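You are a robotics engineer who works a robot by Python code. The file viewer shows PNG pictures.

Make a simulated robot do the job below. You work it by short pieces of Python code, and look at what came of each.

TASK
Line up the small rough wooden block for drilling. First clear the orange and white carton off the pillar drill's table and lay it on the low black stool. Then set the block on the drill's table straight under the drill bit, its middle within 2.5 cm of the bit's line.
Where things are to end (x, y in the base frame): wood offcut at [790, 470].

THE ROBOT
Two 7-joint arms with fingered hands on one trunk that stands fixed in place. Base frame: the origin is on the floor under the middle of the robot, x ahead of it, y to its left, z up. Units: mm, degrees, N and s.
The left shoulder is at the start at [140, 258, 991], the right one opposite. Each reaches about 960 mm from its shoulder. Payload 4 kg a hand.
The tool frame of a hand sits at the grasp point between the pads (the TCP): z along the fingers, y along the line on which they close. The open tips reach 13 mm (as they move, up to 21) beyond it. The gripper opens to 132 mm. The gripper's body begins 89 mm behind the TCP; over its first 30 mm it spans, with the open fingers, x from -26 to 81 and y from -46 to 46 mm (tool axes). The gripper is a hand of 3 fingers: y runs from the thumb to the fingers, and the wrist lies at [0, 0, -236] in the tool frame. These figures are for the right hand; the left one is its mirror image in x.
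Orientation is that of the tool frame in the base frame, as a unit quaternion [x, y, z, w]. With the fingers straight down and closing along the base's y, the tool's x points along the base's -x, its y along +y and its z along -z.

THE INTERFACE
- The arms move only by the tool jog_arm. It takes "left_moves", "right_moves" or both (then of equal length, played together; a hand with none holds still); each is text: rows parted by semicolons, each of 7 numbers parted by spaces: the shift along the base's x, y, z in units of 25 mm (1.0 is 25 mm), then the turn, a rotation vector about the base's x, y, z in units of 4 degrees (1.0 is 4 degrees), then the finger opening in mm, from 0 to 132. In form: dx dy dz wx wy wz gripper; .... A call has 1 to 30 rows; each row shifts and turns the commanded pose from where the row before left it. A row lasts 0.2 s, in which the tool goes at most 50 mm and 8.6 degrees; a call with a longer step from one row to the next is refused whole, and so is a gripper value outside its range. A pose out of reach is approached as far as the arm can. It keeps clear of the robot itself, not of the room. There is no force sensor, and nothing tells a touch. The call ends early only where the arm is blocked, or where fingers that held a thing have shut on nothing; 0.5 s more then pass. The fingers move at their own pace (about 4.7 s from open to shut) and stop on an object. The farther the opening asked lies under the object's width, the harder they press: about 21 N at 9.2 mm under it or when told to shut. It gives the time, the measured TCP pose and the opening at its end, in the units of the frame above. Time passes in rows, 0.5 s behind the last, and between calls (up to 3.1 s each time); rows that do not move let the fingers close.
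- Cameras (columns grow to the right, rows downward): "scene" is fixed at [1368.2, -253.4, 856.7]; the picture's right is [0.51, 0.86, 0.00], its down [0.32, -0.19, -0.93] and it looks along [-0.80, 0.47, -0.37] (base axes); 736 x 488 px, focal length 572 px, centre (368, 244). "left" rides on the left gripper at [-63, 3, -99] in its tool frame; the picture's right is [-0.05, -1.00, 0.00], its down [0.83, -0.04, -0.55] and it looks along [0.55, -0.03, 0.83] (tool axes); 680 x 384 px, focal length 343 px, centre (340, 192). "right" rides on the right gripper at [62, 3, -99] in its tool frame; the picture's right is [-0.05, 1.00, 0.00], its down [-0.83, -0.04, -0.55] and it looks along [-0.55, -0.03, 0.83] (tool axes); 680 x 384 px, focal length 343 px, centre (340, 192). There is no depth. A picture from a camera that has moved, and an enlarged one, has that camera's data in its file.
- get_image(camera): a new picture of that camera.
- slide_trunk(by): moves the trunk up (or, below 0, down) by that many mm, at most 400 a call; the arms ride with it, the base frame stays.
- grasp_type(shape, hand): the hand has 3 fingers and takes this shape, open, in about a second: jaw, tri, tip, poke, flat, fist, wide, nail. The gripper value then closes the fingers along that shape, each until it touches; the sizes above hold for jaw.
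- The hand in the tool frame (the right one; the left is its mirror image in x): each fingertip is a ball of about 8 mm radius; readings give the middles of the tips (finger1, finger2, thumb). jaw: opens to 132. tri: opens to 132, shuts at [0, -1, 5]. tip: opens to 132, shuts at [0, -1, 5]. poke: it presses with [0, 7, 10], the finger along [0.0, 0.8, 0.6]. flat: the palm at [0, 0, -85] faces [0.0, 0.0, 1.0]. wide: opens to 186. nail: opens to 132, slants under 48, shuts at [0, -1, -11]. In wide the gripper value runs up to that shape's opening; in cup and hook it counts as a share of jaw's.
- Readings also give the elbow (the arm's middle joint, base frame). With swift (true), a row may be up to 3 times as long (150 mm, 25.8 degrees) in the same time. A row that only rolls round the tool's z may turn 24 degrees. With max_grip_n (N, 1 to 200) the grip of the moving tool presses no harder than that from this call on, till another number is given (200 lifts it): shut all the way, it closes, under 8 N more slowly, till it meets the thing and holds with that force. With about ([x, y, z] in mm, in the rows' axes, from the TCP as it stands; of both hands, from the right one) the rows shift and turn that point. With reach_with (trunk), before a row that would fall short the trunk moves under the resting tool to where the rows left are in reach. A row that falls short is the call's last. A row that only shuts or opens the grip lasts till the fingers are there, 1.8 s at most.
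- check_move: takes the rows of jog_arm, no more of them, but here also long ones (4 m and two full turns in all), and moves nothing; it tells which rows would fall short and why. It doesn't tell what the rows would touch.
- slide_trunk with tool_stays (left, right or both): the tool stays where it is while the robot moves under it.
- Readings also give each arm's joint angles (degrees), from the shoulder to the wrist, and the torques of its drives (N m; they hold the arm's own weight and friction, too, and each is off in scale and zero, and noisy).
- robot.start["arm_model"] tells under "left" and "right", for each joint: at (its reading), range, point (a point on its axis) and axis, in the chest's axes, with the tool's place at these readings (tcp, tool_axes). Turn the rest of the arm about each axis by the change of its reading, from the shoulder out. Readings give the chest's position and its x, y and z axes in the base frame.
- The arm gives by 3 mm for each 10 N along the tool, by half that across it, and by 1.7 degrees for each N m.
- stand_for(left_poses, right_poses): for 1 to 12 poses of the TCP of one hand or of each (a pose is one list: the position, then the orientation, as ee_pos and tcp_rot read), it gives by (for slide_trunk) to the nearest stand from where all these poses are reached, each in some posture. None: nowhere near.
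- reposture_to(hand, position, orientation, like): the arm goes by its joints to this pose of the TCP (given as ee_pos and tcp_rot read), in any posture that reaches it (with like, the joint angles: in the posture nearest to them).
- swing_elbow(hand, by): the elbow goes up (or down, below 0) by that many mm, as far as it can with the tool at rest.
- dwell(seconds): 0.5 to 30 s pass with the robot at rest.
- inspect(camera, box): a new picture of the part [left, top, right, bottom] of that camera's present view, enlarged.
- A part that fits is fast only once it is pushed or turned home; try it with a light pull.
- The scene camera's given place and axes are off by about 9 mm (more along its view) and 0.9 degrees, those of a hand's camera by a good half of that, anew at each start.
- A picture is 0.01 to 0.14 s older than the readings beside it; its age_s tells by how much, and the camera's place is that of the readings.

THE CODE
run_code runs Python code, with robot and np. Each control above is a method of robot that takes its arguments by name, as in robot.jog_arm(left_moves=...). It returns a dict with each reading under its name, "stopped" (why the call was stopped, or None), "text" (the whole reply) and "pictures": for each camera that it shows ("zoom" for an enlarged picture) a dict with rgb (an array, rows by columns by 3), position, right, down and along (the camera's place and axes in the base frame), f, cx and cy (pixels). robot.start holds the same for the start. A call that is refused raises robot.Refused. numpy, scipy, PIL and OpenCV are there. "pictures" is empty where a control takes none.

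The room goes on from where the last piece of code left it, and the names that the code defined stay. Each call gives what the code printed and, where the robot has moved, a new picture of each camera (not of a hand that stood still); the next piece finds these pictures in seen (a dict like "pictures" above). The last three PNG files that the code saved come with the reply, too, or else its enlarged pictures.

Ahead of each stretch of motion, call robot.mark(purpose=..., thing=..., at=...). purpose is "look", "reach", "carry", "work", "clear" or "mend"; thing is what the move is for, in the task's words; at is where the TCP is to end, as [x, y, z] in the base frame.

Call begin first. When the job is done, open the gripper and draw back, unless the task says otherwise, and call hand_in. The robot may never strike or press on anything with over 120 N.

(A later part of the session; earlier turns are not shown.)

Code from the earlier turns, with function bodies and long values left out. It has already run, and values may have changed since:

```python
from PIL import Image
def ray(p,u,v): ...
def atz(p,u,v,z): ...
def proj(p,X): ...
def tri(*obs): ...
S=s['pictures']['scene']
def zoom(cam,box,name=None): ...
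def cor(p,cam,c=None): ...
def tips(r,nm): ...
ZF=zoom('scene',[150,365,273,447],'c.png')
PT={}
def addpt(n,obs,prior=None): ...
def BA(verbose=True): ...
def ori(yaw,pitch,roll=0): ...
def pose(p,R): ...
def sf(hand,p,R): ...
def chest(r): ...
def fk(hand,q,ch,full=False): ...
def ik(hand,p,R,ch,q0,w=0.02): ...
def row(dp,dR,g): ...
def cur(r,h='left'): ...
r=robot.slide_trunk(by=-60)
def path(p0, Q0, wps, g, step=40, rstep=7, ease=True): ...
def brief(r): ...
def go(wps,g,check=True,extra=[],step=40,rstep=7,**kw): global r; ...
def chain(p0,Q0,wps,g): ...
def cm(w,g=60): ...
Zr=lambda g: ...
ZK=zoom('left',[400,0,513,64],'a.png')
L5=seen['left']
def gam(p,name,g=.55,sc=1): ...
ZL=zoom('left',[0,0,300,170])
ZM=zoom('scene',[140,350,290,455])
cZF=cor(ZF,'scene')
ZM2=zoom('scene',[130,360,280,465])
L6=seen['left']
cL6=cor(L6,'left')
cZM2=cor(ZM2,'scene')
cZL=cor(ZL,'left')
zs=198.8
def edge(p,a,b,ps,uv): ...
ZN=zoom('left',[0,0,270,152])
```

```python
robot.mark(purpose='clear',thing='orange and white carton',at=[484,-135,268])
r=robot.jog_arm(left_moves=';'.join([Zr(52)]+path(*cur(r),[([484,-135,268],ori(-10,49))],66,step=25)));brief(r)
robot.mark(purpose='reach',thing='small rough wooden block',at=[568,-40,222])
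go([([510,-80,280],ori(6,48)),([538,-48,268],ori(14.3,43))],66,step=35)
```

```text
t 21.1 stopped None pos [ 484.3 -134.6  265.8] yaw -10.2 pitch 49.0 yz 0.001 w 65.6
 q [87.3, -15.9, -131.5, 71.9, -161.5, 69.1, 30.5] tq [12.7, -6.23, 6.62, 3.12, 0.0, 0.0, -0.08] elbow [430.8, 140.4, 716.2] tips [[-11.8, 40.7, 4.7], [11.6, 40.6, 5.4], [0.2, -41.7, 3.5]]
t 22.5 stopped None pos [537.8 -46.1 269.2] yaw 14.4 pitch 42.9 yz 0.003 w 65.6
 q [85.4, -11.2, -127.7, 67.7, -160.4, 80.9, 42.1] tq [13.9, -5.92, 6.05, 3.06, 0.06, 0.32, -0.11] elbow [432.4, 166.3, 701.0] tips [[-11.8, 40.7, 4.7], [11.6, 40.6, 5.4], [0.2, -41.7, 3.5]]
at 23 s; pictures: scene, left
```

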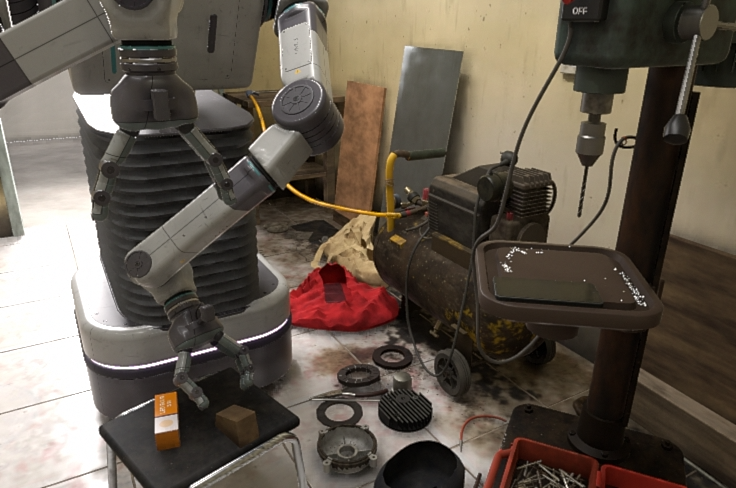

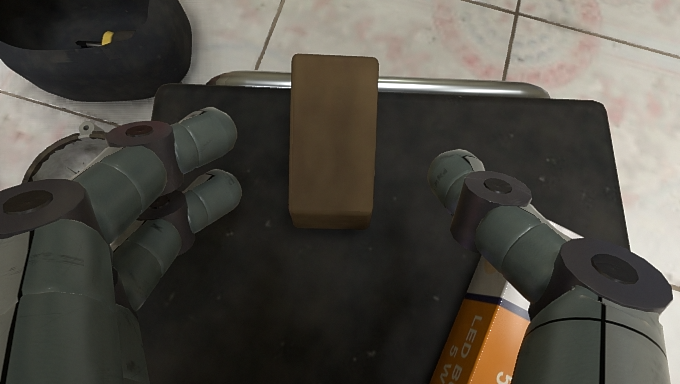

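```python
L7=seen['left'];cL7=cor(L7,'left')
print([atz(cL7,*uv,198.8) for uv in[(292,227),(371,229)]],tri((cL7,378,58),(cZM2,516,288)),tri((cL7,292,55),(cZM2,601,238)))
go([([569,-40,222],ori(14.3,40))],66,step=20,extra=[Zr(0)],max_grip_n=16)
r_gb=r
ZM3=zoom('scene',[140,350,290,455]);gam(ZM3,'c.png')
```

```text
[array([527.9, -29.5, 198.8]), array([538.5, -69.7, 198.8])] (array([603.8, -49. , 247.7]), [0.1, 0.1]) (array([593.1, -13.7, 248.6]), [0.4, 0.4])
t 26.0 stopped None pos [568.  -40.8 221.9] yaw 14.5 pitch 40.3 yz 0.000 w 35.0
 q [78.3, -14.7, -129.2, 50.6, -165.0, 72.6, 41.3] tq [12.72, -7.92, 5.41, 2.6, -0.03, -0.01, -0.02] elbow [401.0, 148.2, 675.4] tips [[-12.0, 26.3, 5.5], [12.3, 27.3, 4.8], [0.5, -24.3, 4.0]]
at 26 s; pictures: scene, left, c.png
```

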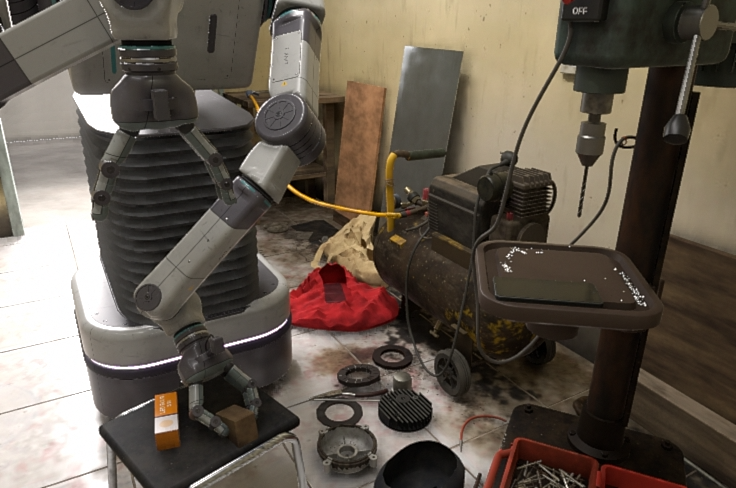

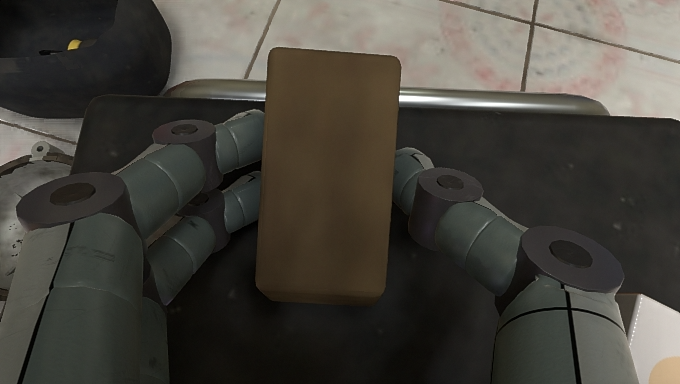

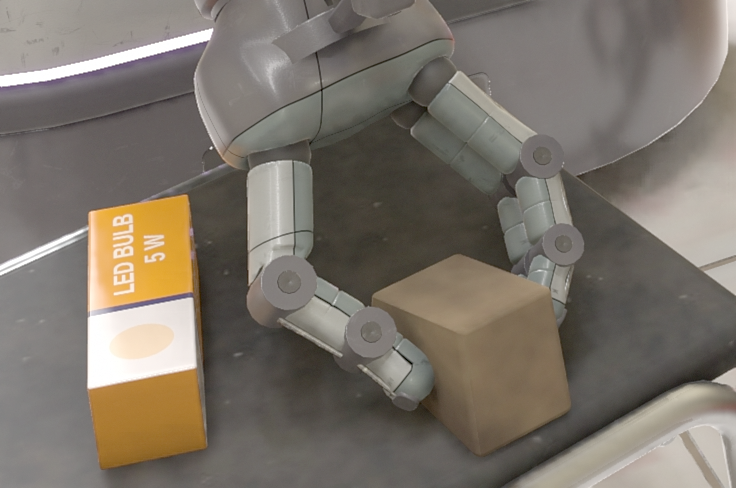

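```python
L8=seen['left']
robot.mark(purpose='carry',thing='small rough wooden block',at=[789,470,514])
go([([562,-34,290],ori(13,47)),([535,250,480],ori(-5,62)),([548,410,542],ori(-5,57)),([635,481,542],ori(-5,46)),([715,476.5,530],ori(-5,40.3))],0,step=36)
ZJ=zoom('scene',[470,130,680,300],'a.png')
```

```text
t 31.6 stopped None pos [716.9 478.1 528.8] yaw -5.6 pitch 40.0 yz -0.005 w 34.9
 q [122.0, 84.6, -119.8, 97.6, -123.7, 13.3, -55.2] tq [11.0, 0.69, 9.77, 0.84, 0.52, -0.79, -0.07] elbow [235.0, 593.9, 895.0] tips [[-12.0, 26.3, 5.5], [11.5, 26.7, 5.4], [-0.4, -24.2, 3.4]]
at 32 s; pictures: scene, left, a.png
```

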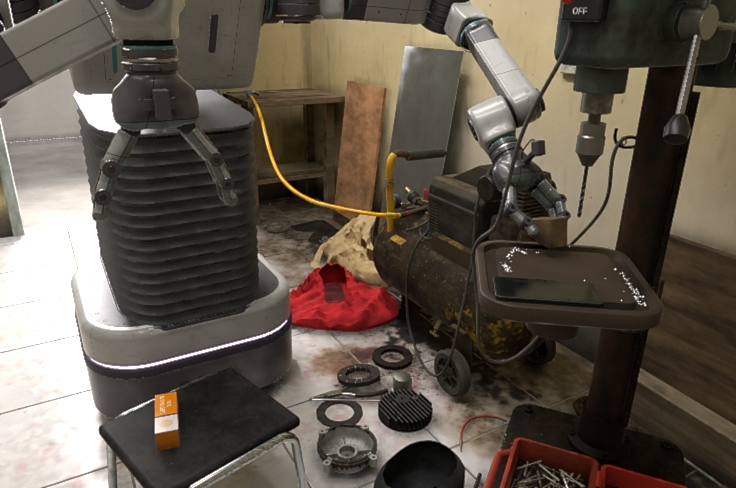

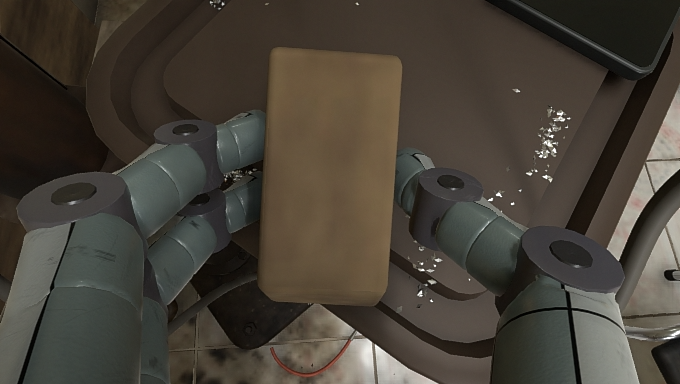

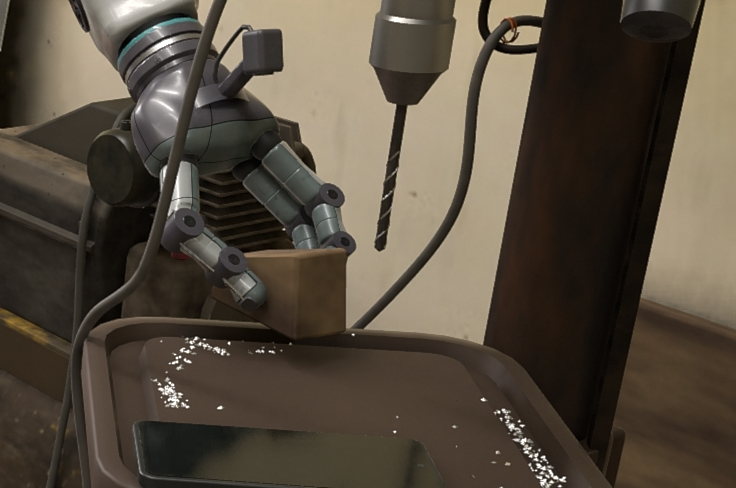

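```python
go([([772,471,523],ori(-5,40.3)),([788,469.5,513.5],ori(-5,40.3))],0,step=18)
ZJ=zoom('scene',[500,140,660,290]);gam(ZJ,'a.png',.7)
```

```text
t 33.4 stopped None pos [787.9 469.5 514.7] yaw -4.9 pitch 40.4 yz 0.000 w 34.9
 q [121.6, 71.2, -121.6, 84.4, -117.4, 10.9, -54.9] tq [15.58, -0.34, 9.8, -0.41, 0.57, -0.92, -0.01] elbow [313.5, 570.0, 894.3] tips [[-12.0, 26.3, 5.5], [11.5, 26.7, 5.4], [-0.4, -24.2, 3.4]]
at 33 s; pictures: scene, left, a.png
```

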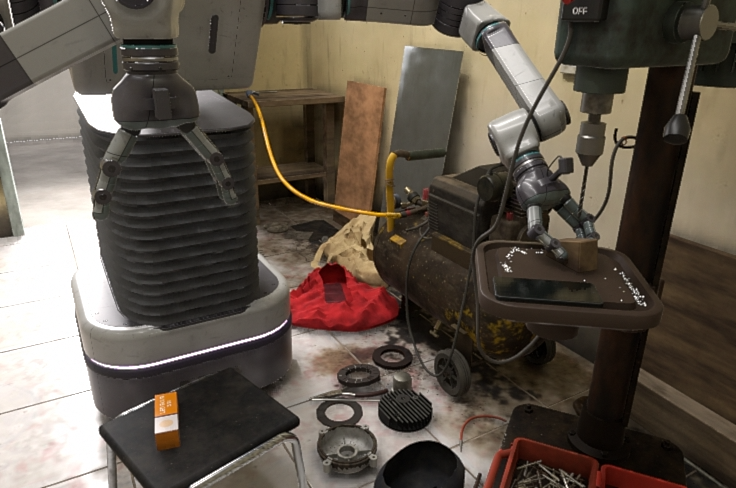

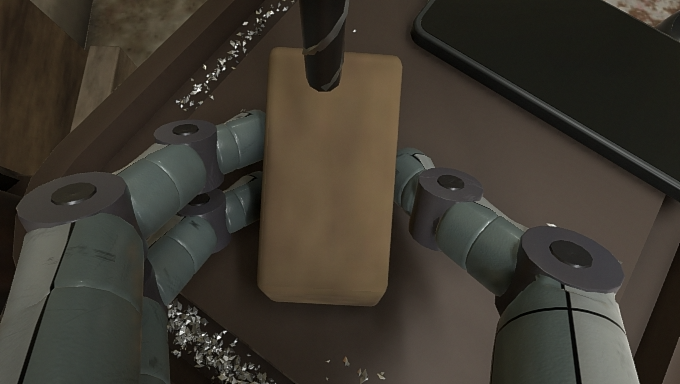

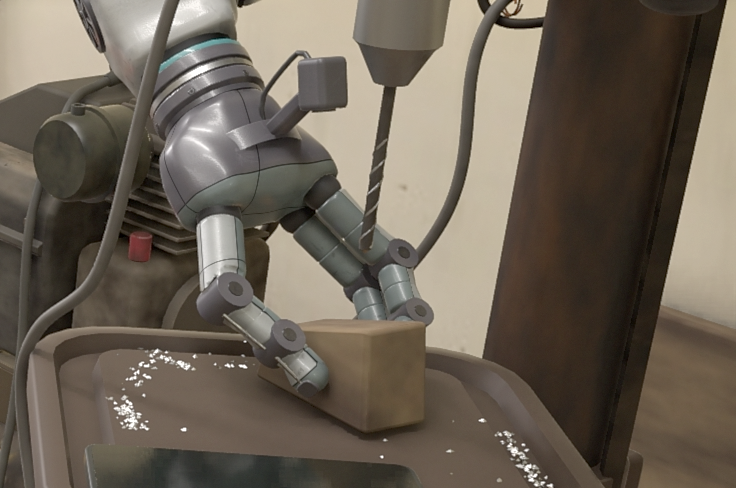

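```python
L9=seen['left'];cL9=cor(L9,'left');cZJ=cor(ZJ,'scene')
print('bit',tri((cL9,324,80),(cZJ,365,250)))
print('top front',tri((cL9,401,57),(cZJ,373,337)),tri((cL9,271,47),(cZJ,425,323)))
B=[atz(cZJ,*uv,491) for uv in[(257,376),(364,434),(425,421)]];print(B,(B[0]+B[2])/2)
print('rear bottom',tri((cL9,378,306),(cZJ,257,376)))
```

```text
bit (array([786.7, 471. , 572.4]), [0.9, 0.9])
top front (array([815.9, 448.3, 541.3]), [1.9, 1.9]) (array([817.7, 484.3, 542.6]), [0.5, 0.5])
[array([741. , 461.4, 491. ]), array([818.3, 453.2, 491. ]), array([821.9, 492.3, 491. ])] [781.5 476.9 491. ]
rear bottom (array([746. , 453.8, 494.8]), [1.3, 1.3])
at 33 s; pictures: none, as the robot has not moved
```

```python
robot.mark(purpose='clear',thing='small rough wooden block',at=[620,475,595])
rows=';'.join([Zr(58)]+path(*cur(r),[([745,473.3,532],ori(-5,40.4)),([680,479,565],ori(-5,43)),([620,475,595],ori(-5,48))],66,step=30))
c=robot.check_move(left_moves=rows)['text'];print(c)
if c.startswith('every row'):
    r=robot.jog_arm(left_moves=rows);brief(r)
    ZO=zoom('scene',[520,195,643,287]);gam(ZO,'a.png',.7)
    ZP=zoom('scene',[90,350,320,488]);gam(ZP,'b.png',.7)
    Sn=robot.get_image(camera='scene')['pictures']['scene']
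    Image.fromarray(np.clip(3*np.abs(Sn['rgb'].astype(int)-S['rgb']),0,255).astype('uint8')).save('c.png')
```

```text
every row is in reach
left fingertips at the last pose, as now bent (base frame): [[634.0, 498.0, 599.0], [616.0, 500.0, 583.0], [620.0, 448.0, 592.0]]
t 36.6 stopped None pos [619.2 472.2 594.8] yaw -5.0 pitch 47.9 yz -0.001 w 65.5
 q [126.3, 105.3, -113.1, 116.0, -108.6, 32.4, -77.0] tq [4.95, -1.81, 10.03, 1.39, 0.83, -0.86, -0.12] elbow [116.5, 591.6, 885.1] tips [[-12.0, 40.7, 4.6], [11.7, 41.3, 5.0], [0.3, -42.2, 4.4]]
at 37 s; pictures: scene, left, a.png, b.png, c.png
```

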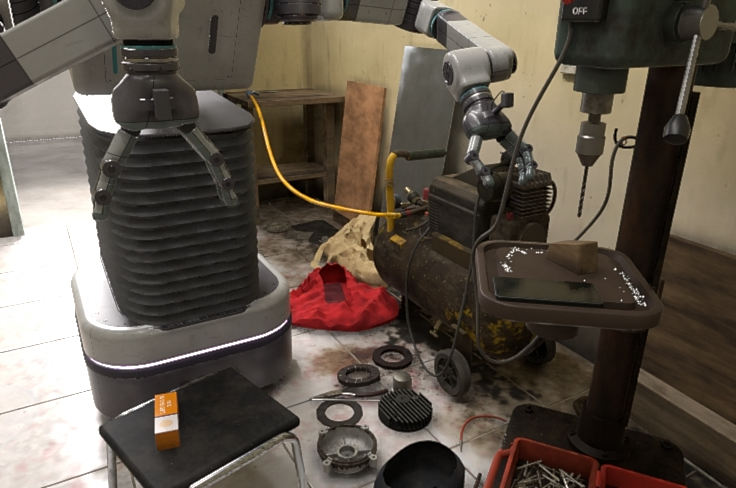

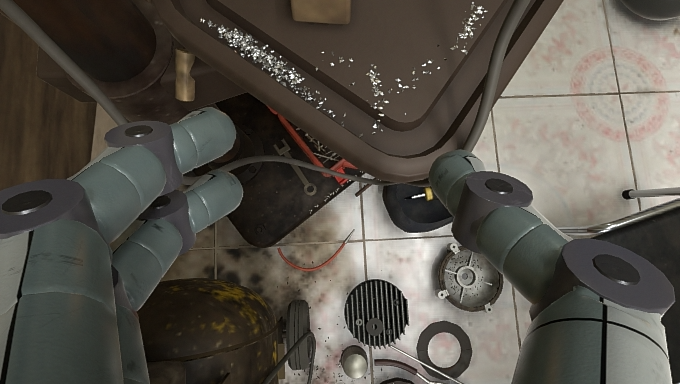

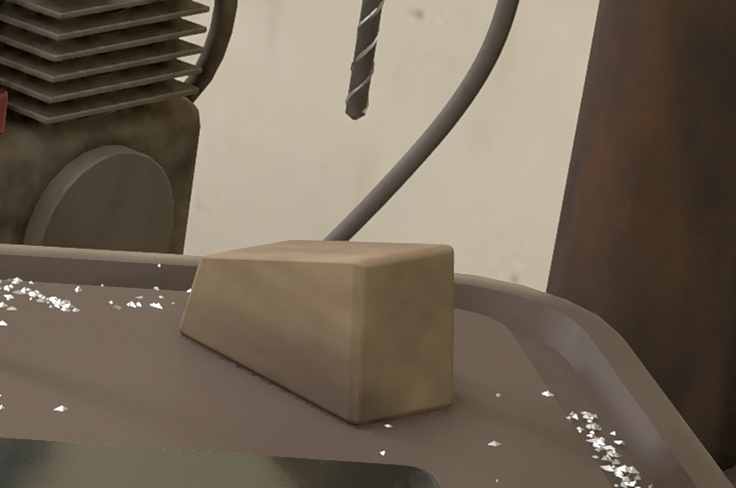

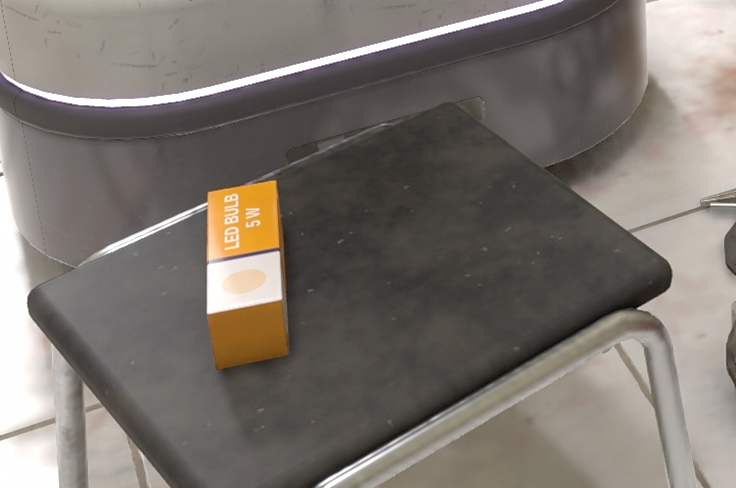

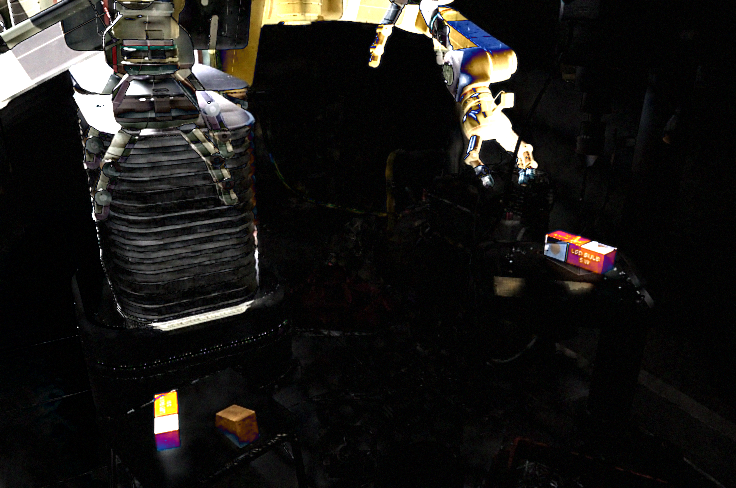

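```python
cZO=cor(ZO,'scene');B=[atz(cZO,*uv,491) for uv in[(179,333),(356,425),(453,404)]];print(B,(B[0]+B[2])/2)
cL=cor(seen['left'],'left');print([atz(cL,*uv,491) for uv in[(293,21),(350,24)]])
```

```text
[array([747.9, 454.3, 491. ]), array([823.2, 448.7, 491. ]), array([826.6, 486.7, 491. ])] [787.2 470.5 491. ]
[array([753.5, 490.9, 491. ]), array([750.3, 451.5, 491. ])]
at 37 s; pictures: none, as the robot has not moved
```

Request:
hand_in()

```text
Handed in.
```

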